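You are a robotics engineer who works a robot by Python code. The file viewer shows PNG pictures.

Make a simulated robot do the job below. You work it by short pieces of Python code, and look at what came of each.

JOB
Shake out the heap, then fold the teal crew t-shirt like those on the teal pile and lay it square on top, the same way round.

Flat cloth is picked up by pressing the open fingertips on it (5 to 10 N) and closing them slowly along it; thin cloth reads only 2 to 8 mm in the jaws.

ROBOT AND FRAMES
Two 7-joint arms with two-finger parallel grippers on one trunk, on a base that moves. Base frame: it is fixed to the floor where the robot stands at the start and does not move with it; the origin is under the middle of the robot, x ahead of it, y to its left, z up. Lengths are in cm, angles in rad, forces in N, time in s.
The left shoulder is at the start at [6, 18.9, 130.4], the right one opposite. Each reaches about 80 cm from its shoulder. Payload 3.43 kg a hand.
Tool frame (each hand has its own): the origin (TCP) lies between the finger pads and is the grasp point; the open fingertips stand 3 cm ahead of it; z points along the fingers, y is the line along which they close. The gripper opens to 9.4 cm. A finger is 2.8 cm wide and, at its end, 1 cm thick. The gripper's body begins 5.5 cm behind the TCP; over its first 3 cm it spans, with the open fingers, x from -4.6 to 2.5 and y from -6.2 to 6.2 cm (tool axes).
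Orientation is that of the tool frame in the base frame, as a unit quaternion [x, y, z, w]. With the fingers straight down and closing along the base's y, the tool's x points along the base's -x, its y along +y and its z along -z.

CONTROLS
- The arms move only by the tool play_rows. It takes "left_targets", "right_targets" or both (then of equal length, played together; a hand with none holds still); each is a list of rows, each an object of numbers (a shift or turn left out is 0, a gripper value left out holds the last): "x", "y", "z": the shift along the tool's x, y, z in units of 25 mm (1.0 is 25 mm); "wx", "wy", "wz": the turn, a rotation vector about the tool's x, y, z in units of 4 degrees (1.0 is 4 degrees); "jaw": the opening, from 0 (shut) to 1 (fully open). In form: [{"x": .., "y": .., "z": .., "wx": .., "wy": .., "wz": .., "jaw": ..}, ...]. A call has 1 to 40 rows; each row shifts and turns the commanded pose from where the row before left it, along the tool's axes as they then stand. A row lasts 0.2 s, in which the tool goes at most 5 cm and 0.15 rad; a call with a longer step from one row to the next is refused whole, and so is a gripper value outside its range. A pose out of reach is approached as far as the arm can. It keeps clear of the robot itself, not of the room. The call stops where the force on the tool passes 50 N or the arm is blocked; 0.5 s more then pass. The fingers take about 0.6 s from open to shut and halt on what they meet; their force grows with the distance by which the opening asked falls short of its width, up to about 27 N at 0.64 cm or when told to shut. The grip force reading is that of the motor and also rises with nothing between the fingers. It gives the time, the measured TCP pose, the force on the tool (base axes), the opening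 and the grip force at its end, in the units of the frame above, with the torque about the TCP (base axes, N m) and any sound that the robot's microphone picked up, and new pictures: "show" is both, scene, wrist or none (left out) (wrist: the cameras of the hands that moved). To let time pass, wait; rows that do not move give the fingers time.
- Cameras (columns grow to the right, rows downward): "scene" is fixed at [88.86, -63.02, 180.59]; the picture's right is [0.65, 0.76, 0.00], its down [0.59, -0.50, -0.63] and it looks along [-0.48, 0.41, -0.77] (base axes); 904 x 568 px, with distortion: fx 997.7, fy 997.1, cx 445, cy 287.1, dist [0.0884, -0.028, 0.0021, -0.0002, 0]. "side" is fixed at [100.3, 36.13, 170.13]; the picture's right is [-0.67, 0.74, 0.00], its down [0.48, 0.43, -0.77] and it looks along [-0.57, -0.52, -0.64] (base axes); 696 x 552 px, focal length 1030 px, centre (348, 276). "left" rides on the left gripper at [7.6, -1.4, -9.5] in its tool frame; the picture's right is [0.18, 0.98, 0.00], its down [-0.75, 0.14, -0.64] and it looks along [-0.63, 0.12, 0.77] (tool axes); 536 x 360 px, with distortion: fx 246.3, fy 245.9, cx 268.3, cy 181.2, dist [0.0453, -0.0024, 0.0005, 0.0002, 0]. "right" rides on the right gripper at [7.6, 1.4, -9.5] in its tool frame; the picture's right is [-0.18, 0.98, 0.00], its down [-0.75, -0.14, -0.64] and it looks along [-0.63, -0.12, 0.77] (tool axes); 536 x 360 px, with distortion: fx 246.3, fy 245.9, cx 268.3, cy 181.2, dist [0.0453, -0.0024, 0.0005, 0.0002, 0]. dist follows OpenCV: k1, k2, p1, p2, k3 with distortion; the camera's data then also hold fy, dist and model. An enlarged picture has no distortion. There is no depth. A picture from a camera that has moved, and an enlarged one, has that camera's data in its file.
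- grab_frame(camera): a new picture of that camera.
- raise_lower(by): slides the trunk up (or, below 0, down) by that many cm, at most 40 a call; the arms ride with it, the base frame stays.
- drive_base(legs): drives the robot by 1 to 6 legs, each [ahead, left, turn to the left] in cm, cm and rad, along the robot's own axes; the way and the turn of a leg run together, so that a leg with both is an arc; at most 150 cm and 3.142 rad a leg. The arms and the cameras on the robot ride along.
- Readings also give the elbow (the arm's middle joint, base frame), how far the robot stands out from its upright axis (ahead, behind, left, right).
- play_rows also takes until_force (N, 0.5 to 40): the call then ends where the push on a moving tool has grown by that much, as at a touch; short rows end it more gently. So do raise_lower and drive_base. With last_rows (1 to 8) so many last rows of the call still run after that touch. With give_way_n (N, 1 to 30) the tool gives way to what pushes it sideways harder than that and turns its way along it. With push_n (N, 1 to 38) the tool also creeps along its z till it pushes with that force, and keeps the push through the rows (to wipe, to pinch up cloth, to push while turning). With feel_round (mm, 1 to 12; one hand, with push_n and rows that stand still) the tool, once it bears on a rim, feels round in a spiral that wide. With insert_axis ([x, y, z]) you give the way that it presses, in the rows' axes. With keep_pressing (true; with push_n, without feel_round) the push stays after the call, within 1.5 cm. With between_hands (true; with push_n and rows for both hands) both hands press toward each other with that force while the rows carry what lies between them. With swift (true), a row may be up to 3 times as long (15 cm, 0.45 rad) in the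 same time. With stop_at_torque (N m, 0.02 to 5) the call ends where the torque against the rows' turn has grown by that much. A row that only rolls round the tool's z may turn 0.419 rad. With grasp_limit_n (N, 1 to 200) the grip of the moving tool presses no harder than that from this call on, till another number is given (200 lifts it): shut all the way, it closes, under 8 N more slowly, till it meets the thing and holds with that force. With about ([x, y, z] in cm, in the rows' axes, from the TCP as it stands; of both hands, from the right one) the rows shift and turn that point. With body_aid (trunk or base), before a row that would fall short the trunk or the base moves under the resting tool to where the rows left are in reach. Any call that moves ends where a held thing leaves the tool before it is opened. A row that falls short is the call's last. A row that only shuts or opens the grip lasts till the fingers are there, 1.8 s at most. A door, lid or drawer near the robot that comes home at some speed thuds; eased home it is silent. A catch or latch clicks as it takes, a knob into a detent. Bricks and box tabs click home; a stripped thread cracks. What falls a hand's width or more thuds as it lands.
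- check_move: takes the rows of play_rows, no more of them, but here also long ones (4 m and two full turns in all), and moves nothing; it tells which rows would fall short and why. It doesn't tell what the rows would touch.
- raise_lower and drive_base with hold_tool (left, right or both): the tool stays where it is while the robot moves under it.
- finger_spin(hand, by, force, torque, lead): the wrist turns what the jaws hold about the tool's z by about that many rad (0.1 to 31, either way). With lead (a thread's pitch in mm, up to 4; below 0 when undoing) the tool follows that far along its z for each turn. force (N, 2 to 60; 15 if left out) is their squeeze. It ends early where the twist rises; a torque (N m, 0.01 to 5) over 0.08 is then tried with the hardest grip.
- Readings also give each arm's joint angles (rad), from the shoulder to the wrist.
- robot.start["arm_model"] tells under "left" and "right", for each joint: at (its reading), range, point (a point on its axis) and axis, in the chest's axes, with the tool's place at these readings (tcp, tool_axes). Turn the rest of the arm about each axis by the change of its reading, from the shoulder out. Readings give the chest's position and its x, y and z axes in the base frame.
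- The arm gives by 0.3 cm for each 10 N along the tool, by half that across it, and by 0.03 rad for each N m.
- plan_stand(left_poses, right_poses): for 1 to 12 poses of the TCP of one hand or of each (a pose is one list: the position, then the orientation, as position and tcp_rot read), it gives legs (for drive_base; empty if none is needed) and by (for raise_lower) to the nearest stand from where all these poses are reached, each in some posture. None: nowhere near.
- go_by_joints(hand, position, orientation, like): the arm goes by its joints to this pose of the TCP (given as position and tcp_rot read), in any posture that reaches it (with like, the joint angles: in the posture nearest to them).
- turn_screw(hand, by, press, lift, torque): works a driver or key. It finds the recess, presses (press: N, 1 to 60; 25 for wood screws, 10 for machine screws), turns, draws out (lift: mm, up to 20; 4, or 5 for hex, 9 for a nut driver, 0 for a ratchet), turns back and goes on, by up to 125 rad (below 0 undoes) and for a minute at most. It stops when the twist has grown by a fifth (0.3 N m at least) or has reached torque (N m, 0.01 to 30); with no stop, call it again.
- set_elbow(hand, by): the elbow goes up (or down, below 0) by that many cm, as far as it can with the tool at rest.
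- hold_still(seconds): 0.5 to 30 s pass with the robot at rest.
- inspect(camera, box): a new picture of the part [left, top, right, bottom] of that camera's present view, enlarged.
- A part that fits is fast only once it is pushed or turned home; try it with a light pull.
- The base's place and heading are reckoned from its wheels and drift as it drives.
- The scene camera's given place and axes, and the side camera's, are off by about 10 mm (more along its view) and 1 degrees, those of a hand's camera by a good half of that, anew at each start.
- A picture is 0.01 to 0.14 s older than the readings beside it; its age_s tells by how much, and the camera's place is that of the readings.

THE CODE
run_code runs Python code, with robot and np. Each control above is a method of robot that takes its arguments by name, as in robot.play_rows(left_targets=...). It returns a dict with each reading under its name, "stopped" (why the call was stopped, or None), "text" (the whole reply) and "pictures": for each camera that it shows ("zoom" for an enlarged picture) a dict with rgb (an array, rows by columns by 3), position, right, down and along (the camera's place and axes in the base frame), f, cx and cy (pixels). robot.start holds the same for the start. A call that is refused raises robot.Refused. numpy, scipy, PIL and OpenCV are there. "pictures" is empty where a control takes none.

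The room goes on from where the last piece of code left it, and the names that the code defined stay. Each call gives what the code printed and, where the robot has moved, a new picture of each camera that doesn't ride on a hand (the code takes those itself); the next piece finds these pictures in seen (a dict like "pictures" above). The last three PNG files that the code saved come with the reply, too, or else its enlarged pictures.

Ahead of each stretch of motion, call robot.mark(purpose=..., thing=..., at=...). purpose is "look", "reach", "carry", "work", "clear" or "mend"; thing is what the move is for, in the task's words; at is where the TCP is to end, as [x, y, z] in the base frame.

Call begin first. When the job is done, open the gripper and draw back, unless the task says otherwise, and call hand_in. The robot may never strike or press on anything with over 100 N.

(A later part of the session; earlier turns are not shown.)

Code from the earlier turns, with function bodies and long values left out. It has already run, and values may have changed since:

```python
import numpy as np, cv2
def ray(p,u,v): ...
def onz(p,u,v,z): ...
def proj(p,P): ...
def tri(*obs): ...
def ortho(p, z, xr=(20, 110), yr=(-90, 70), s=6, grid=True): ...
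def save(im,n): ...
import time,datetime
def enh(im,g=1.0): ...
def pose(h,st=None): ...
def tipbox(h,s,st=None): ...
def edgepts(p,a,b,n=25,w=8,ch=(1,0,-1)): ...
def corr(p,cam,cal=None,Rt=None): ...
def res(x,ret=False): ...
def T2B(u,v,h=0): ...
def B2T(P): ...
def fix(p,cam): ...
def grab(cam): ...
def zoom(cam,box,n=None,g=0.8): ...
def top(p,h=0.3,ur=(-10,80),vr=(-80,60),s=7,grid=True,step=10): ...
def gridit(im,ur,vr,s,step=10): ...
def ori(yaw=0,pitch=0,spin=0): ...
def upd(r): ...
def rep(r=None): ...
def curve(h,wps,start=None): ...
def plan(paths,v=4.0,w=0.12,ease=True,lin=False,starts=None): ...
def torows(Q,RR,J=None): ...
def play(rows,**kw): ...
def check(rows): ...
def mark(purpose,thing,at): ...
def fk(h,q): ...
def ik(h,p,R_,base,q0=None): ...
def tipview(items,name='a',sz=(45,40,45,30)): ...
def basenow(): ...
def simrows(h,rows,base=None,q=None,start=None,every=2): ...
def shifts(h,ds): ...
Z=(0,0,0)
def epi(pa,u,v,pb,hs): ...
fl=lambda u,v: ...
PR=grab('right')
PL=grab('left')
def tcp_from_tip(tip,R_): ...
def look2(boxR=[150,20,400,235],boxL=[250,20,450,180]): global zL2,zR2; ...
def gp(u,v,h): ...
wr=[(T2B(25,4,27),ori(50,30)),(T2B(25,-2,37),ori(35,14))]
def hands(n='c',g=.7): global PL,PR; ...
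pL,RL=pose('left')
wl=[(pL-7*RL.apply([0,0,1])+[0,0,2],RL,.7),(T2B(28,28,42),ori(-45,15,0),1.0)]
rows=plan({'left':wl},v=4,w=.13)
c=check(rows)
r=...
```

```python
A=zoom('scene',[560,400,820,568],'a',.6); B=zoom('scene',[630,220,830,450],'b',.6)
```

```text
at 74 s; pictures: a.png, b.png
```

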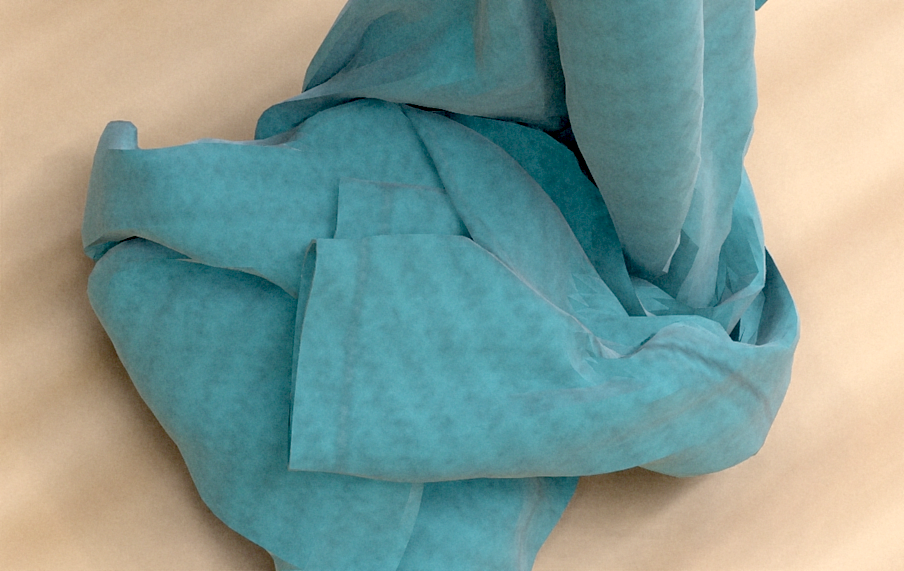

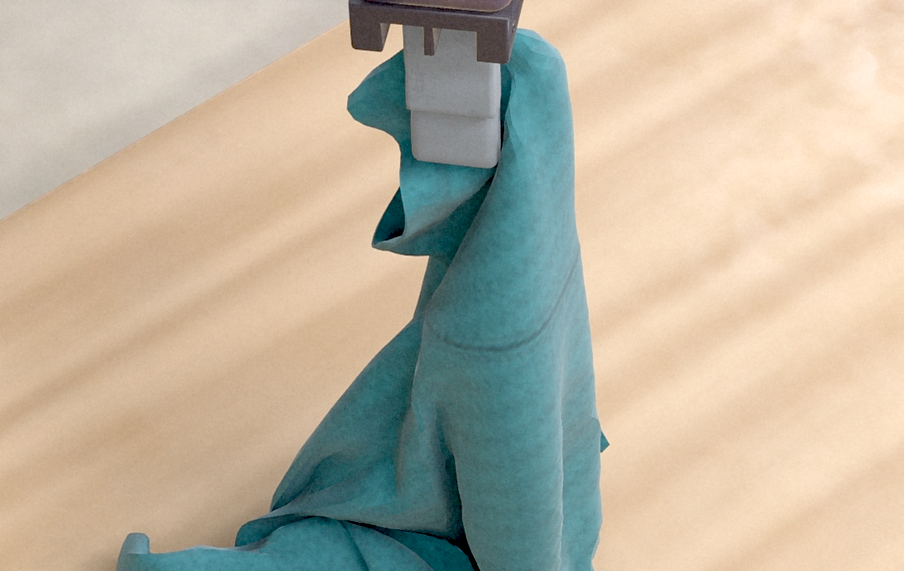

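```python
wr=[(T2B(27,-5,60),ori(22,36,-50)),(T2B(27,-6,92),ori(15,78,-100))]
rows=plan({'right':wr},v=4,w=.13); c=check(rows); print(len(rows['right']),c); simrows('right',rows['right'],every=3)
if 'every row' in c:
    mark('work','shake out the heap',wr[-1][0])
    r=play(rows); rep(r); hands()
```

```text
20 every row is in reach
0 [25. -2. 38.] [-0.4   0.6  -0.26  2.15  0.14  0.4  -0.29] 0.0
3 [26. -3. 44.] [-0.34  0.46 -0.3   2.19  0.24  0.43 -0.09] 0.0
6 [27. -4. 52.] [-0.31  0.32 -0.37  2.18  0.2   0.5   0.3 ] 0.0
9 [27. -5. 60.] [-0.33  0.21 -0.42  2.1   0.06  0.62  0.79] 0.0
12 [27. -5. 70.] [-0.28  0.08 -0.42  2.02  0.21  0.6   0.94] 0.0
15 [27. -6. 80.] [-0.28  0.02 -0.42  1.85  0.16  0.58  1.3 ] 0.0
18 [27. -6. 91.] [-0.36  0.05 -0.42  1.56 -0.14  0.62  1.85] 0.0
19 [27. -6. 92.] [-0.38  0.07 -0.42  1.51 -0.19  0.64  1.93] 0.0
stopped: None | sound: []
left T [28.2 27.9 41.9] z [ 0.18 -0.2  -0.96] y [0.77 0.64 0.01] F [0.1, 0.1, 0.2] w 9.4 g 0.1 q [0.349, 0.26, 0.375, 1.623, 0.339, 0.785, -1.363]
right T [26.8 -6.3 91.9] z [ 0.96  0.17 -0.2 ] y [ 0.23 -0.14  0.96] F [0.6, 0.0, 0.0] w 0.7 g 20.0 q [-0.374, 0.087, -0.482, 1.546, -0.175, 0.632, 1.911]
t 79.1 base [18.02, -2.41, -0.088] chest [18.35, -2.39, 130.27]
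at 80 s; pictures: scene, side, c.png
```

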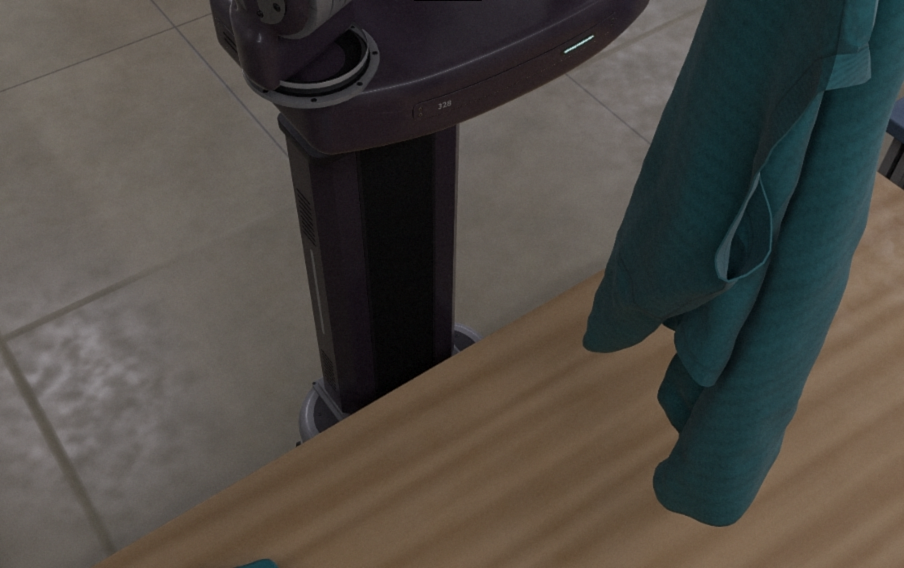

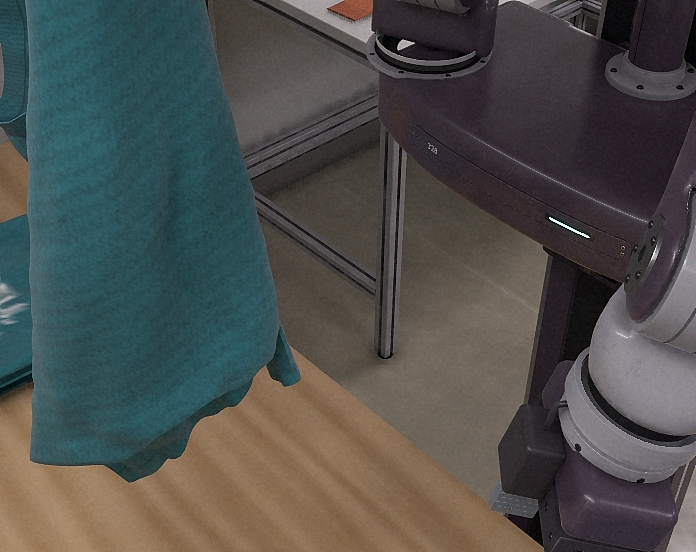

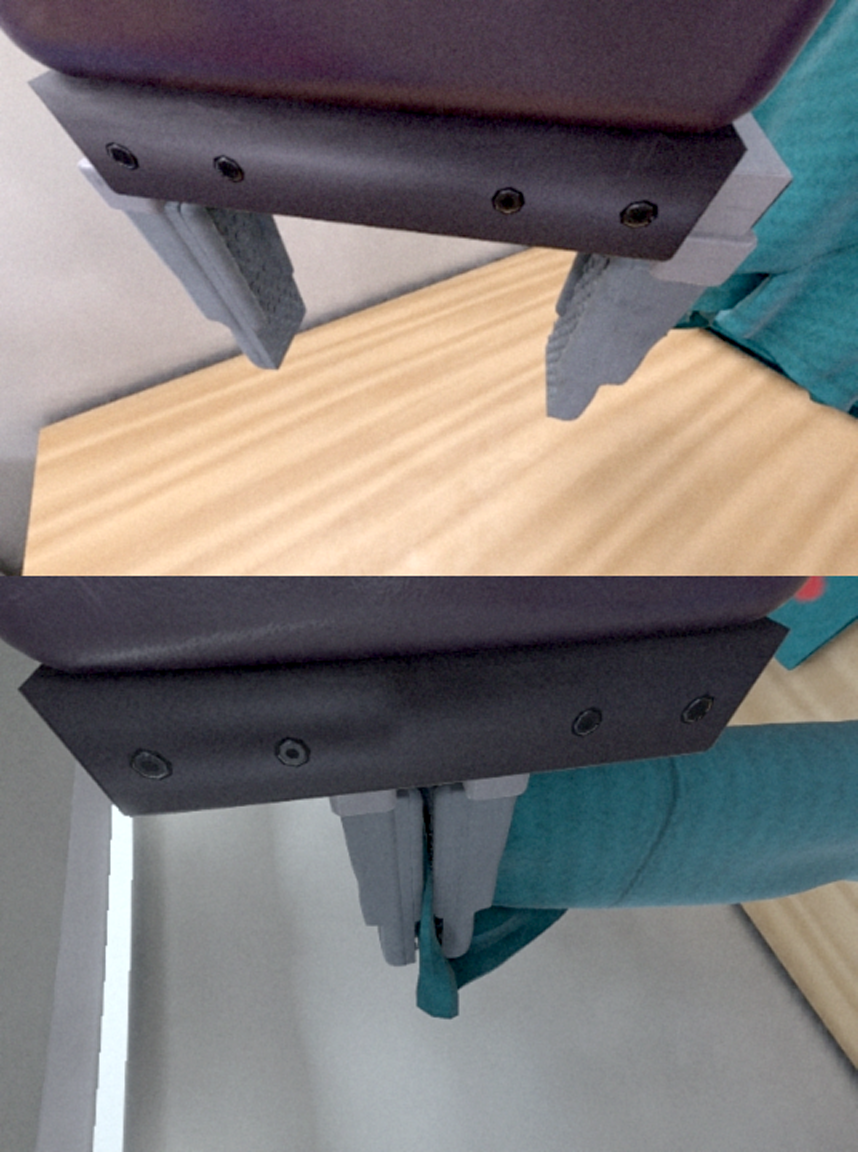

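```python
def lenh(im,sig=25,k=3.0):
    a=im.astype(np.float32); g=a[...,1]+a[...,2]; g=cv2.GaussianBlur(g,(0,0),1.5); m=cv2.GaussianBlur(g,(0,0),sig)
    return np.clip(128+128*k*(g/m-1),0,255).astype(np.uint8)
A=zoom('side',[130,260,320,490]); A2=zoom('side',[20,260,210,490]); A3=zoom('side',[20,30,300,300]);B=zoom('scene',[570,130,880,400],'c',.6)
save(np.hstack([enh(A2['rgb'],.6),enh(A['rgb'],.6)]),'a'); save(np.vstack([np.hstack([lenh(A2['rgb']),lenh(A['rgb'])]),np.hstack([lenh(A3['rgb']),lenh(B['rgb'])[:552,:696]])]),'b')
```

```text
at 84 s; pictures: c.png, a.png, b.png
```

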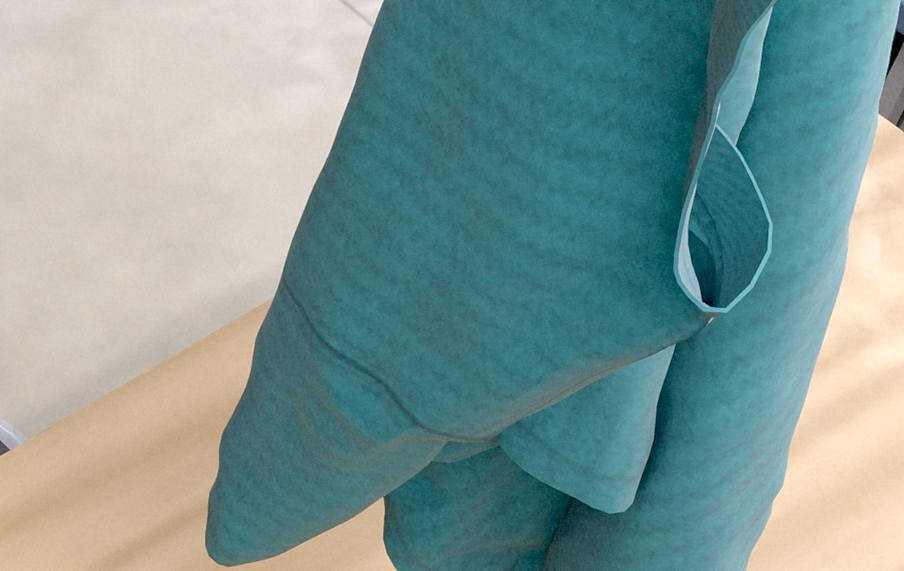

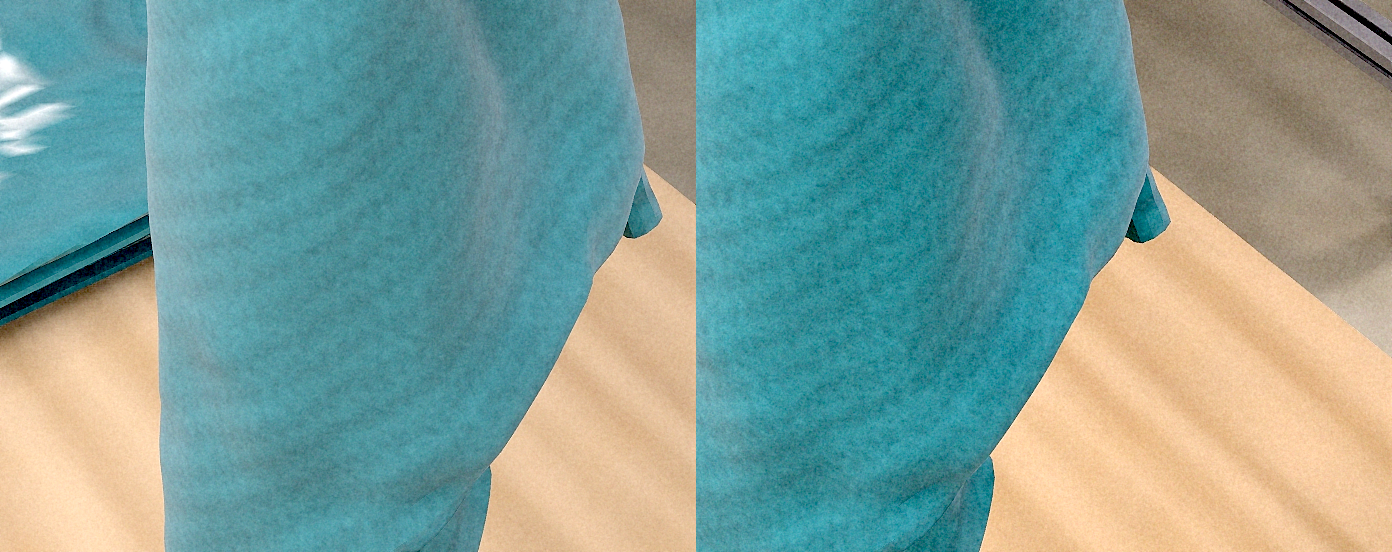

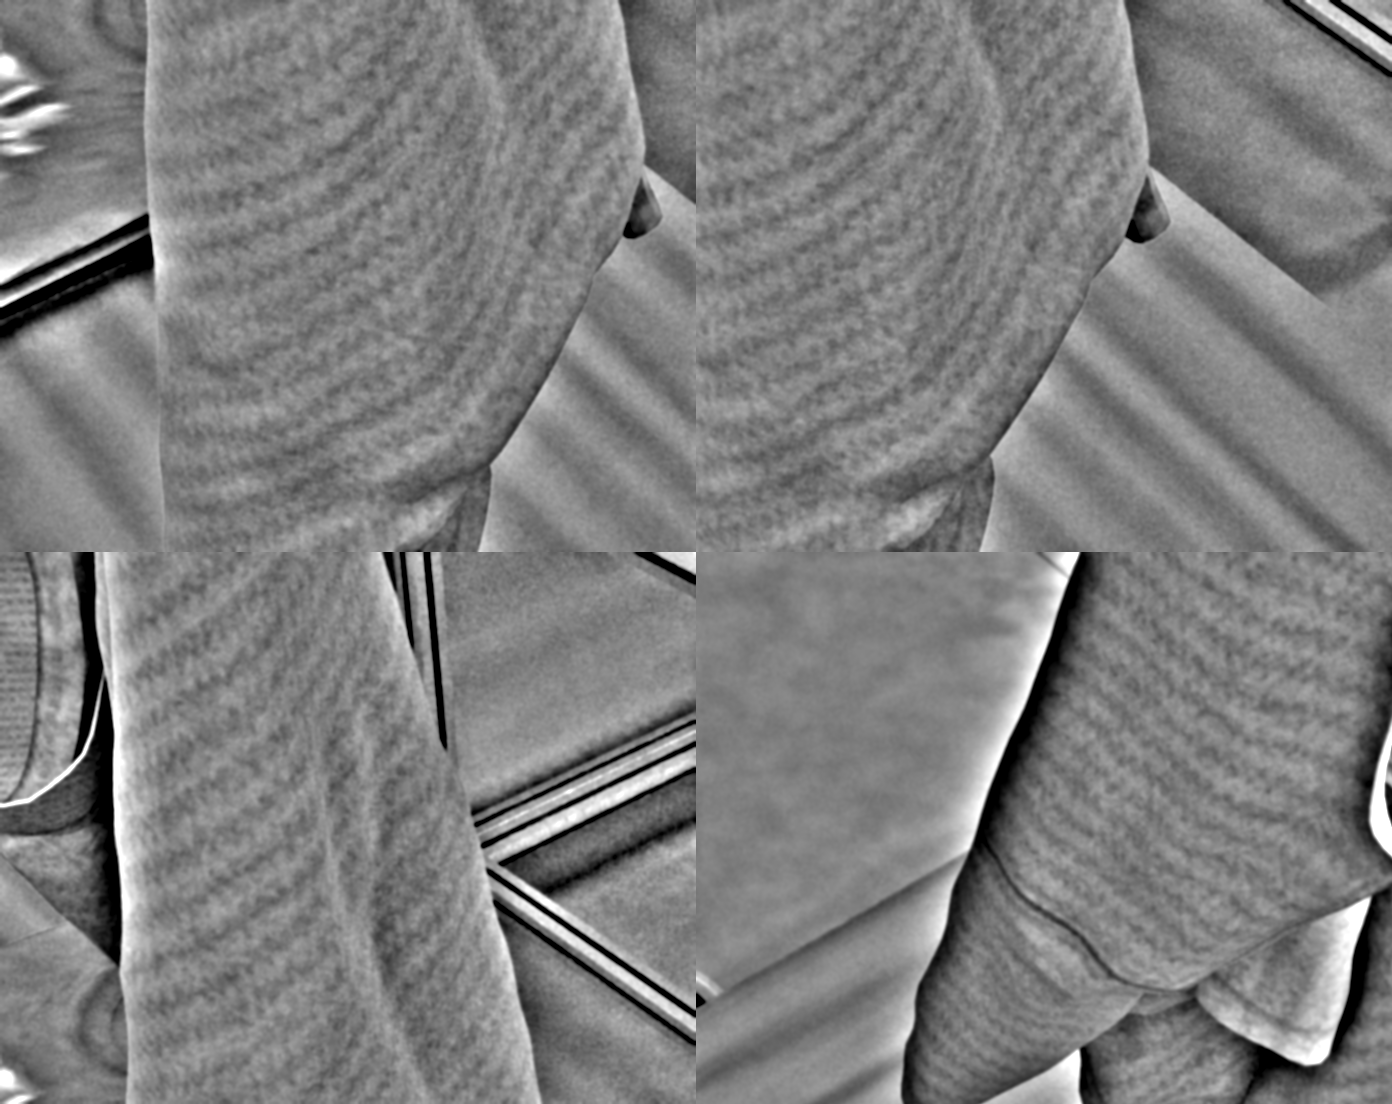

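```python
time.sleep(2)
S=grab('side');SC=grab('scene')
zL=zoom('left',[0,40,230,260])
save(enh(S['rgb'],.6),'a'); save(enh(SC['rgb'],.6),'b'); save(cv2.resize(enh(zL['rgb'][::-1,::-1],.6),None,fx=2,fy=2,interpolation=cv2.INTER_CUBIC),'c')
```

```text
at 85 s; pictures: a.png, b.png, c.png
```

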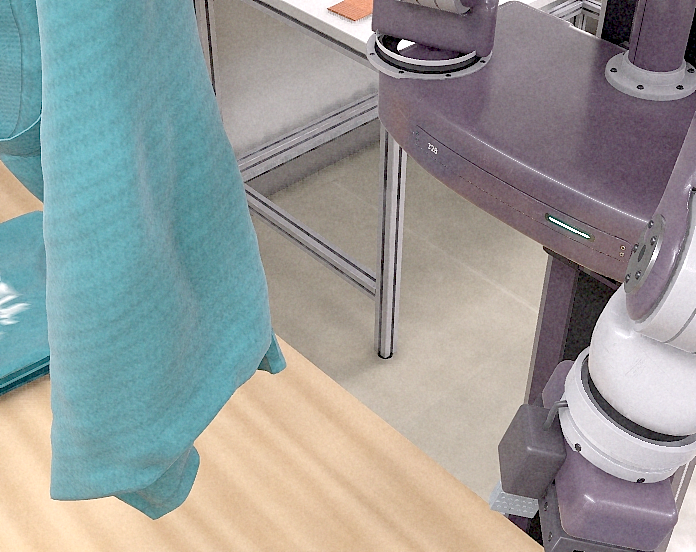

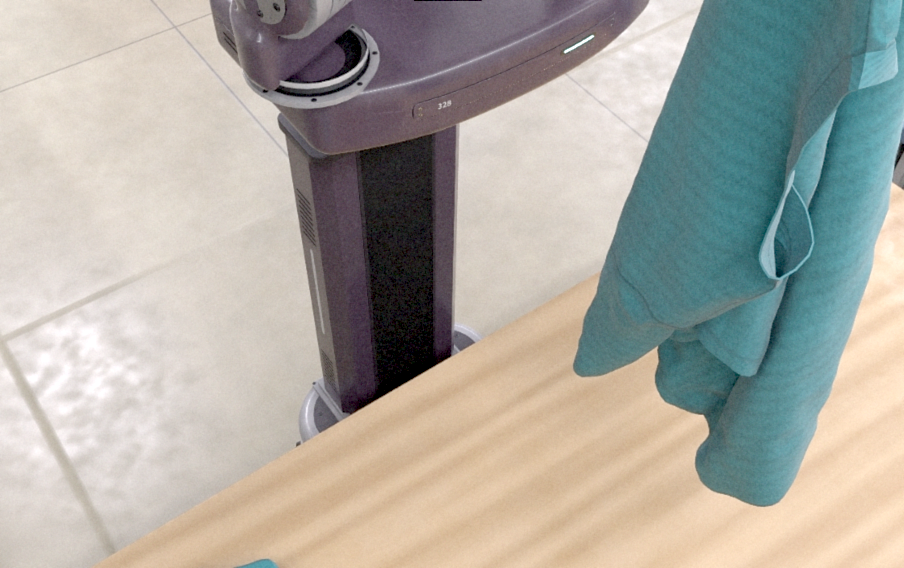

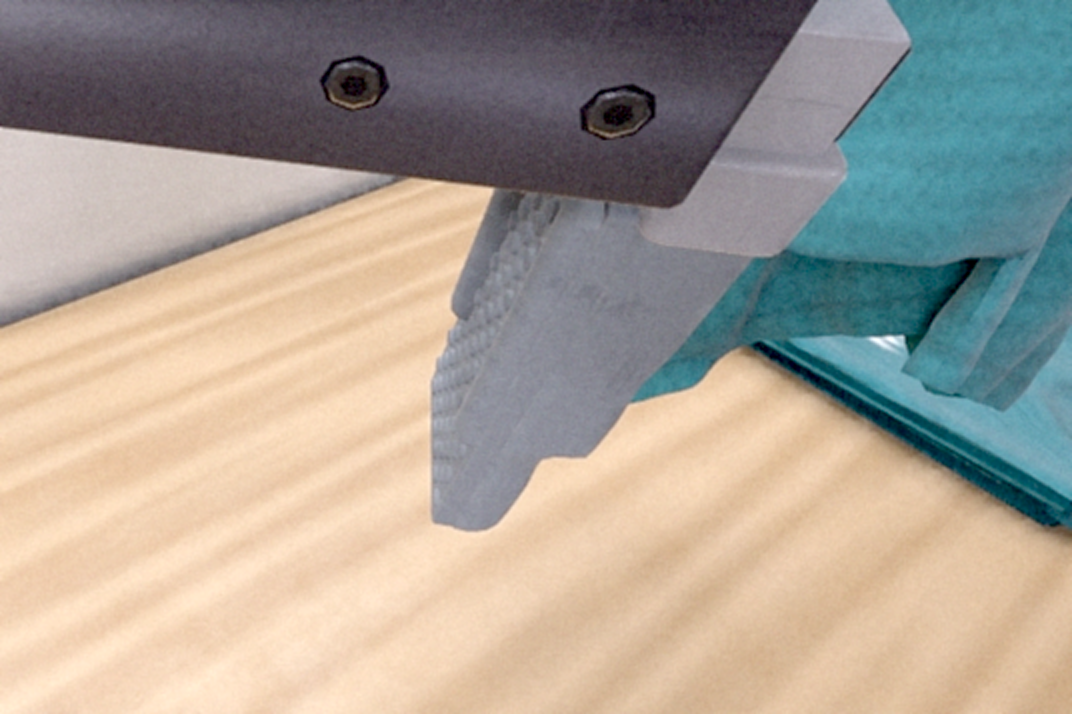

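```python
for a,b in(((268,345),(1045,240)),((250,378),(950,262)),((277,372),(1000,408)),((277,372),(940,392))):
    X,e=tri((S,*a),(zL,*fl(*b))); print(B2T(X).round(1),e)
for a,b in(((52,497),(780,505)),((155,518),(700,480)),((155,518),(760,505))):
    X,e=tri((S,*a),(SC,*b)); print(B2T(X).round(1),e)
```

```text
[22.8 -1.8 34.8] [1.05, 1.05]
[24.6 -1.9 32.7] [1.27, 1.27]
[20.6 -4.1 27.8] [0.49, 0.49]
[21.7 -2.9 28.6] [0.19, 0.19]
[40.8 -8.1 23.7] [0.23, 0.23]
[33.  -7.1 14.9] [0.3, 0.3]
[36.1 -5.3 17.3] [2.53, 2.53]
at 85 s; pictures: none, as the robot has not moved
```

```python
wl=[(T2B(20,15,35),ori(-62,48))]
rows=plan({'left':wl},v=4,w=.13); c=check(rows); print(len(rows['left']),c); simrows('left',rows['left'],every=3)
if 'every row' in c:
    mark('reach','teal crew t-shirt (hem corner)',T2B(23,0,37))
    r=play(rows); rep(r); hands()
    zL=zoom('left',[130,20,410,220])
    save(cv2.resize(enh(zL['rgb'][::-1,::-1],.6),None,fx=2,fy=2,interpolation=cv2.INTER_CUBIC),'a')
    save(lenh(cv2.resize(zL['rgb'][::-1,::-1],None,fx=2,fy=2,interpolation=cv2.INTER_CUBIC),20,4),'b')
```

```text
7 every row is in reach
0 [28. 27. 41.] [ 0.34  0.24  0.4   1.65  0.41  0.76 -1.44] 0.0
3 [23. 20. 38.] [ 0.37  0.05  0.71  1.79  1.    0.72 -2.15] 0.0
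6 [20. 15. 35.] [ 0.37 -0.03  0.98  1.81  1.34  0.86 -2.63] 0.0
stopped: None | sound: []
left T [19.9 15.1 35. ] z [ 0.29 -0.69 -0.67] y [0.92 0.38 0.  ] F [0.3, -0.1, 0.4] w 9.4 g 0.2 q [0.386, -0.005, 0.935, 1.841, 1.344, 0.86, -2.653]
right T [26.8 -6.3 91.9] z [ 0.96  0.17 -0.21] y [ 0.23 -0.14  0.96] F [0.7, -0.3, -0.2] w 0.7 g 20.3 q [-0.374, 0.087, -0.483, 1.546, -0.175, 0.634, 1.911]
t 87.0 base [18.02, -2.41, -0.088] chest [18.31, -2.41, 130.27]
at 88 s; pictures: scene, side, c.png, a.png, b.png
```

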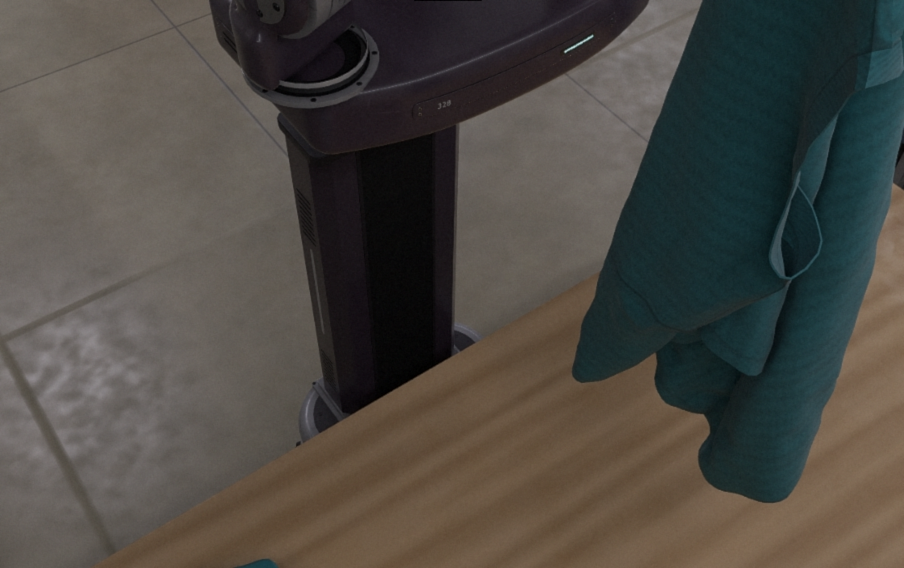

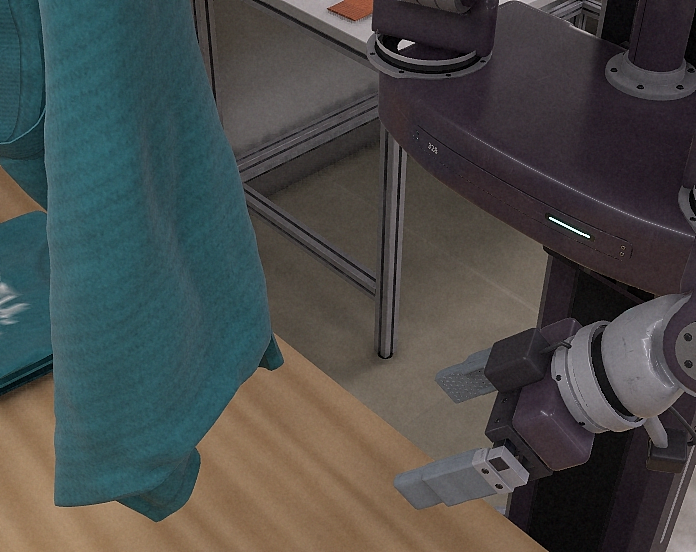

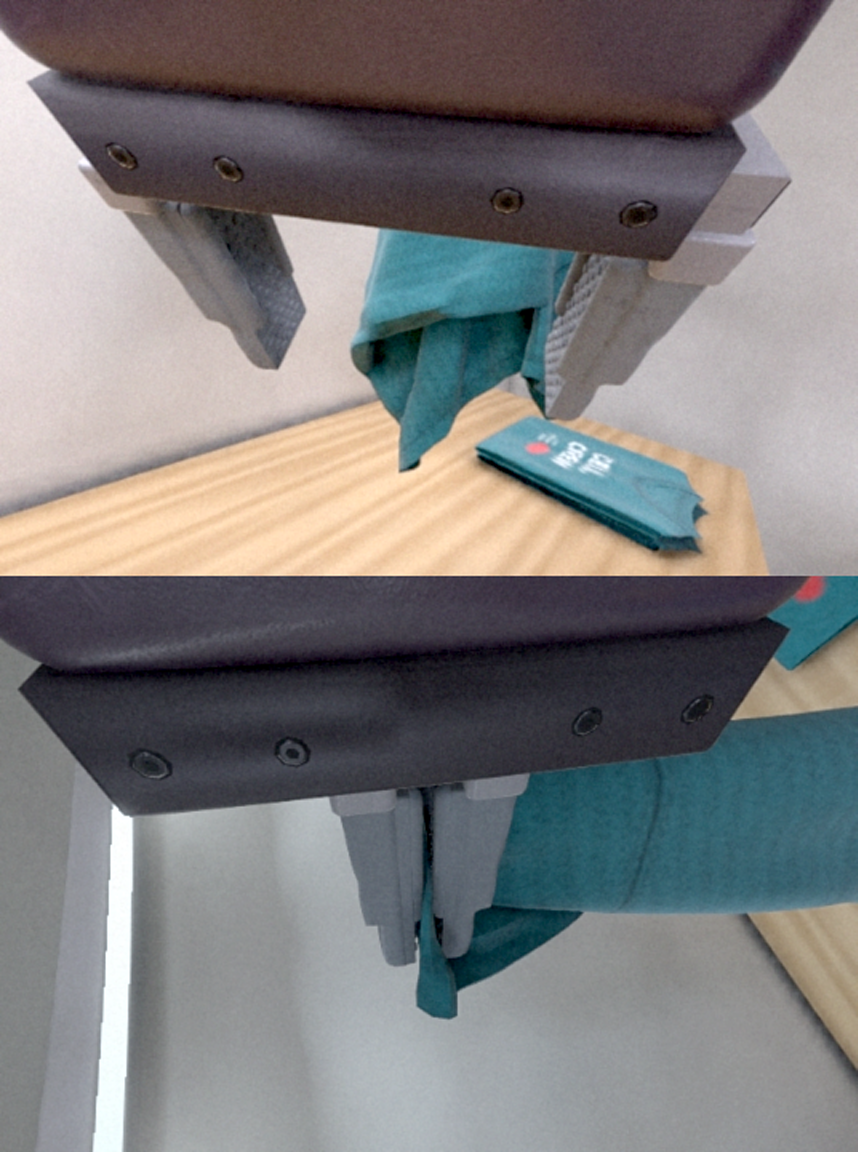

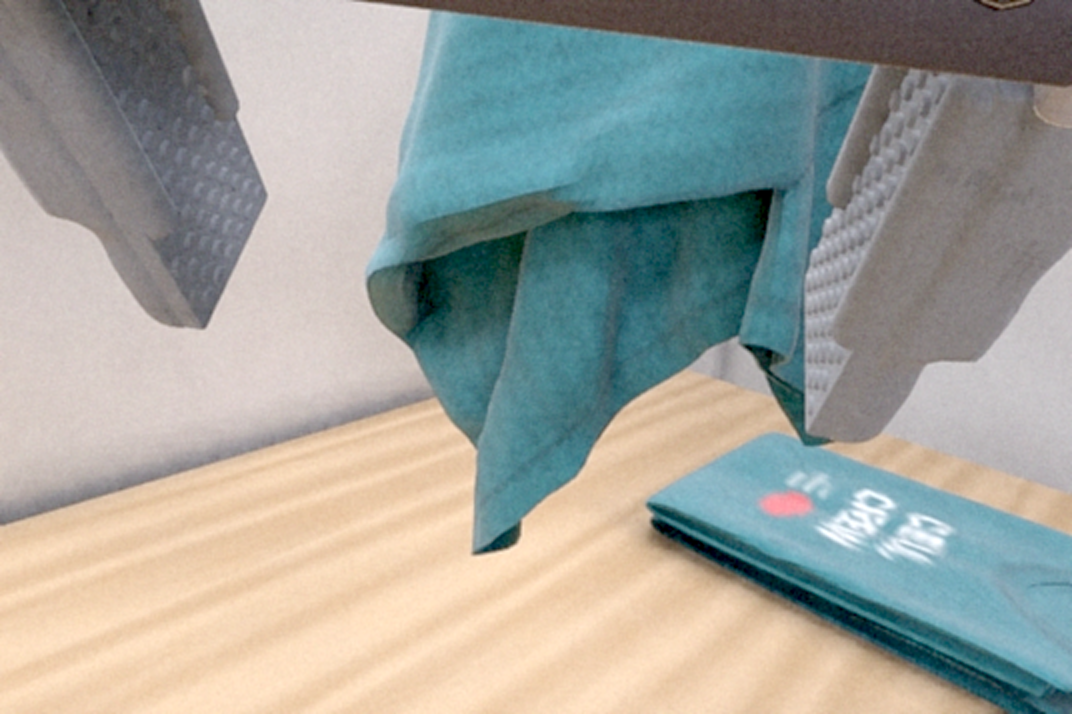

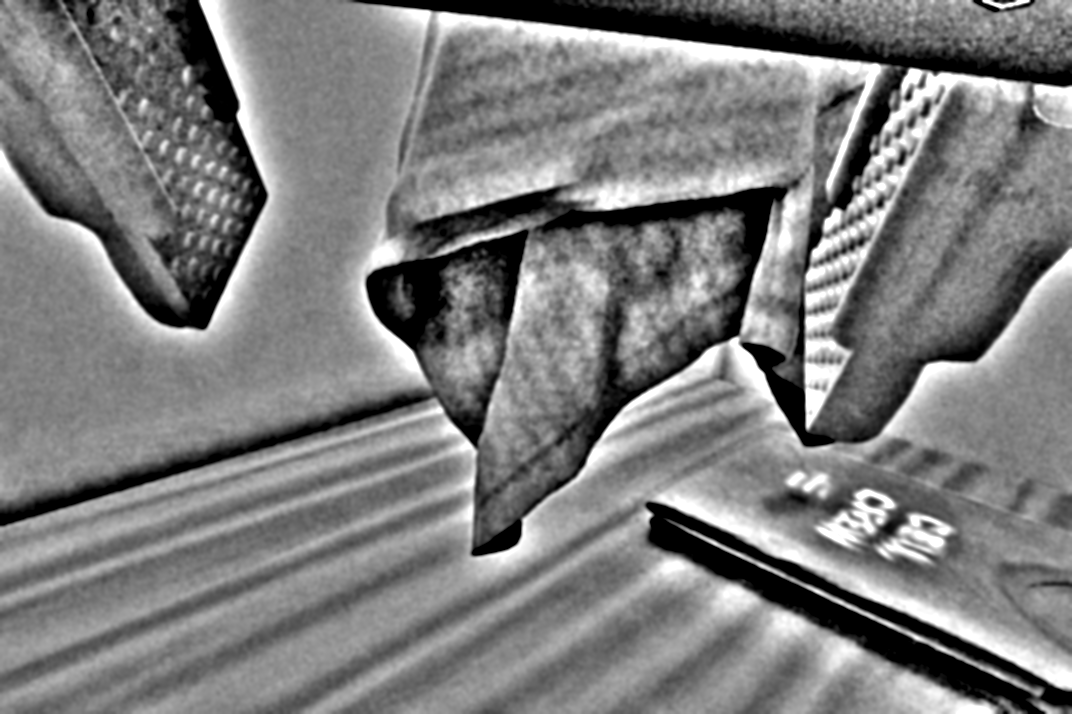

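```python
ds=[(8,0,3),Z,(-6,0,-13),(6,0,13),Z,(-6,0,-13),(6,0,13),Z,(-11,0,-4),(11,0,0),(-11,0,0),(11,0,4),Z,(-6,0,-13),(-2,0,10),Z]
rows={'right':shifts('right',ds)}; c=check(rows); print(c)
if 'every row' in c:
    mark('work','shake out the heap',pose('right')[0])
    r=play(rows,swift=True); rep(r)
    time.sleep(3)
    zL=zoom('left',[130,20,410,220])
    save(cv2.resize(enh(zL['rgb'][::-1,::-1],.6),None,fx=2,fy=2,interpolation=cv2.INTER_CUBIC),'a')
```

```text
every row is in reach
stopped: None | sound: []
left T [20. 15. 35.] z [ 0.29 -0.69 -0.67] y [0.92 0.38 0.  ] F [0.3, 0.0, 0.4] w 9.4 g 0.1 q [0.384, -0.005, 0.934, 1.843, 1.344, 0.86, -2.651]
right T [26.8 -6.4 91.9] z [ 0.96  0.17 -0.2 ] y [ 0.23 -0.15  0.96] F [0.5, -0.3, 0.0] w 0.7 g 20.6 q [-0.377, 0.044, -0.398, 1.511, -0.19, 0.628, 1.932]
t 93.8 base [18.02, -2.4, -0.088] chest [18.34, -2.43, 130.27]
at 97 s; pictures: scene, side, a.png
```

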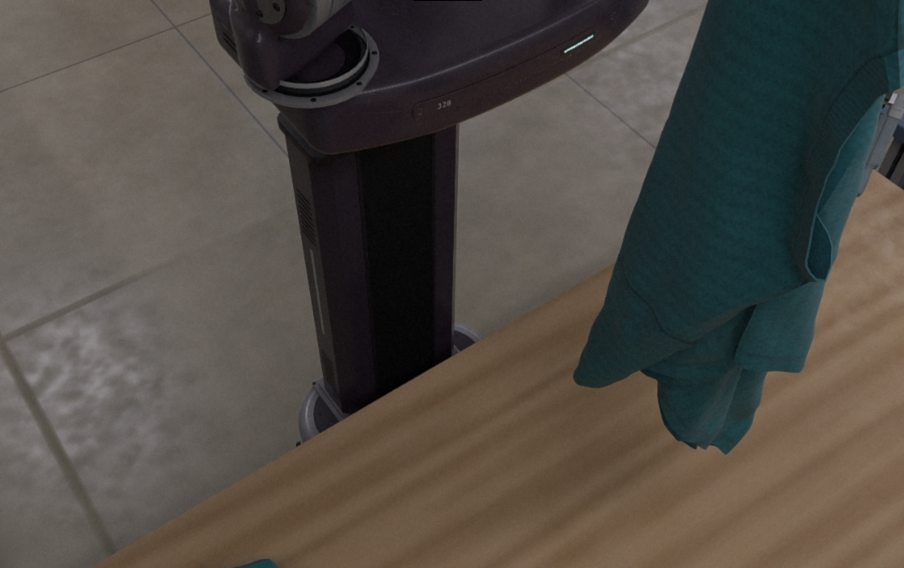

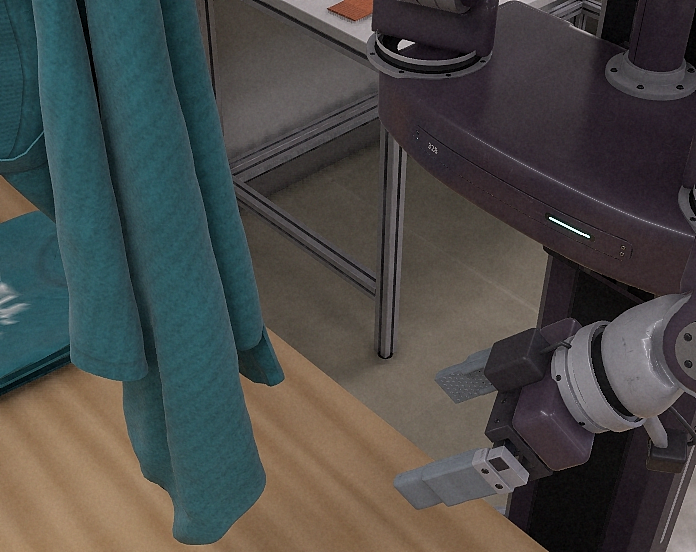

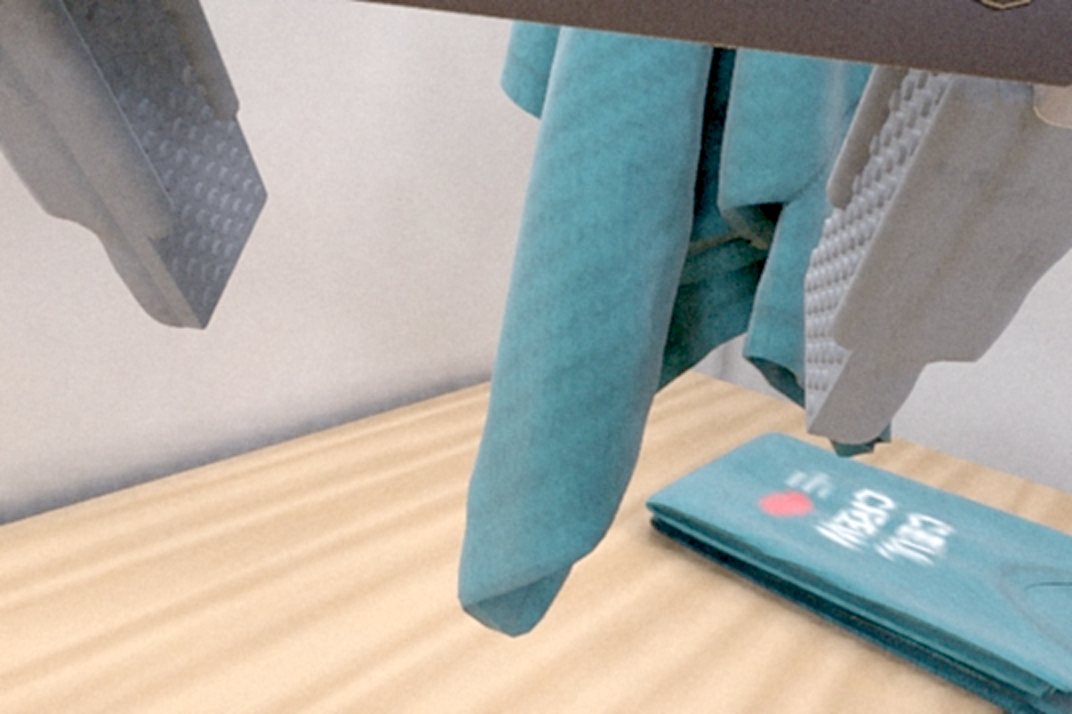

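```python
A=zoom('side',[40,300,330,552]); B=zoom('scene',[560,250,860,470],'b',.55); zL=zoom('left',[150,60,330,200])
save(np.vstack([enh(A['rgb'],.6),np.repeat(lenh(A['rgb'],15,4)[...,None],3,2)]),'a')
save(cv2.resize(enh(zL['rgb'][::-1,::-1],.6),None,fx=2,fy=2,interpolation=cv2.INTER_CUBIC),'c')
```

```text
at 101 s; pictures: b.png, a.png, c.png
```

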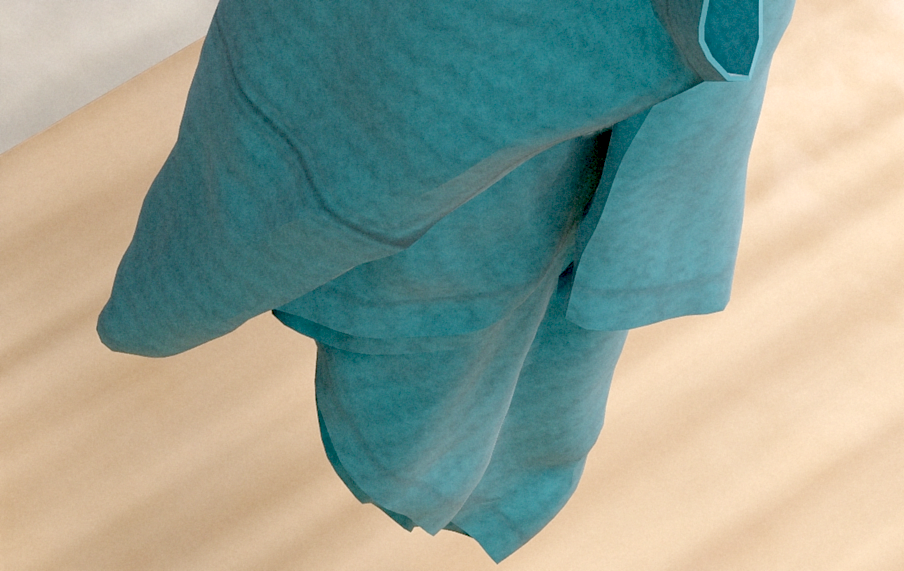

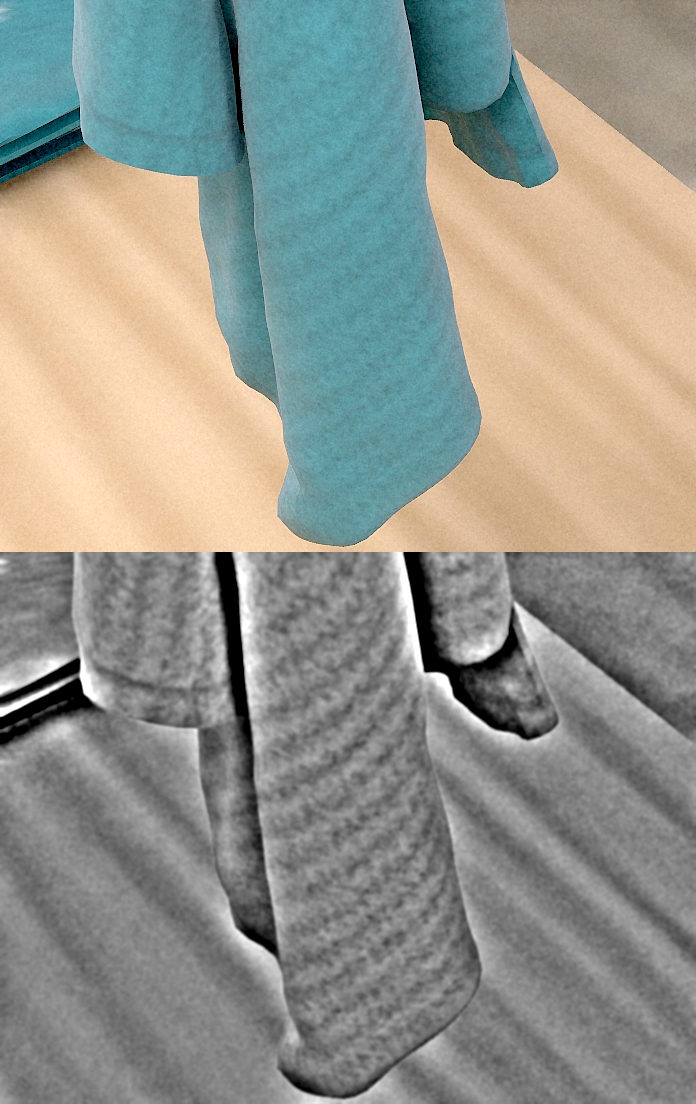

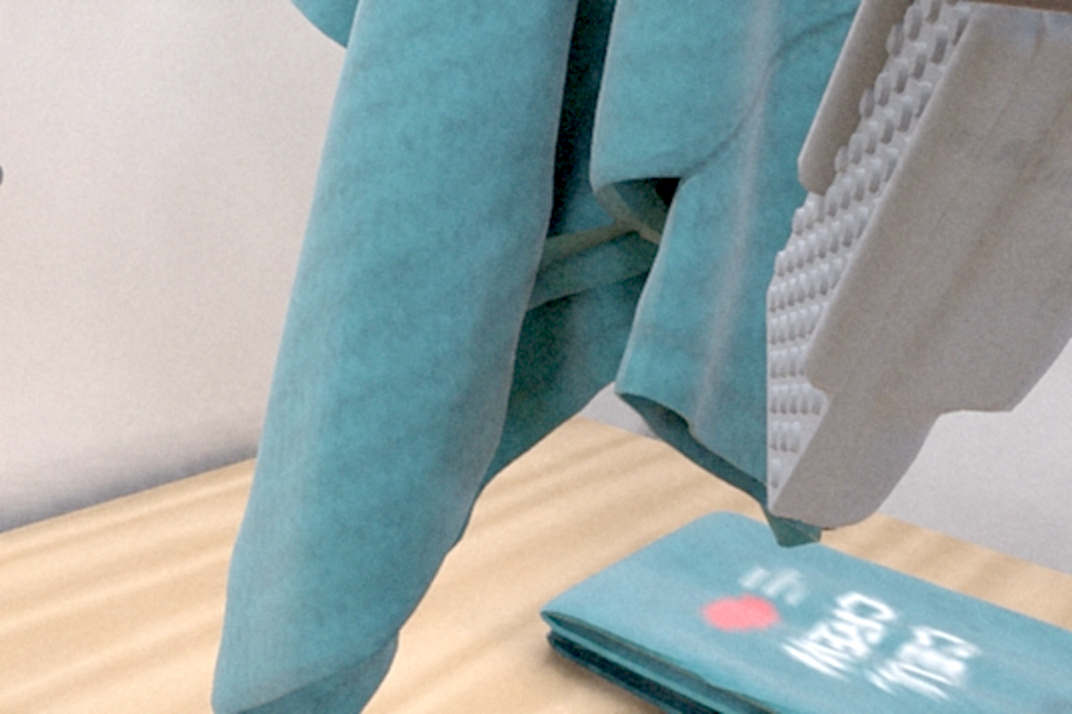

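```python
def avgzoom(cam,box,n=4):
    zs=[zoom(cam,box) for i in range(n)]; z=dict(zs[-1]); return z
A=zoom('side',[45,270,175,390]); B=zoom('scene',[715,270,845,385]); A2=zoom('side',[20,100,200,280]);
g3=lambda im:np.repeat(im[...,None],3,2)
save(np.vstack([np.hstack([enh(A['rgb'],.6),g3(lenh(A['rgb'],15,5))]),np.hstack([enh(A2['rgb'],.6),g3(lenh(A2['rgb'],15,5))])]),'a')
save(np.vstack([enh(B['rgb'],.6),g3(lenh(B['rgb'],15,5))]),'b')
```

```text
at 103 s; pictures: a.png, b.png
```

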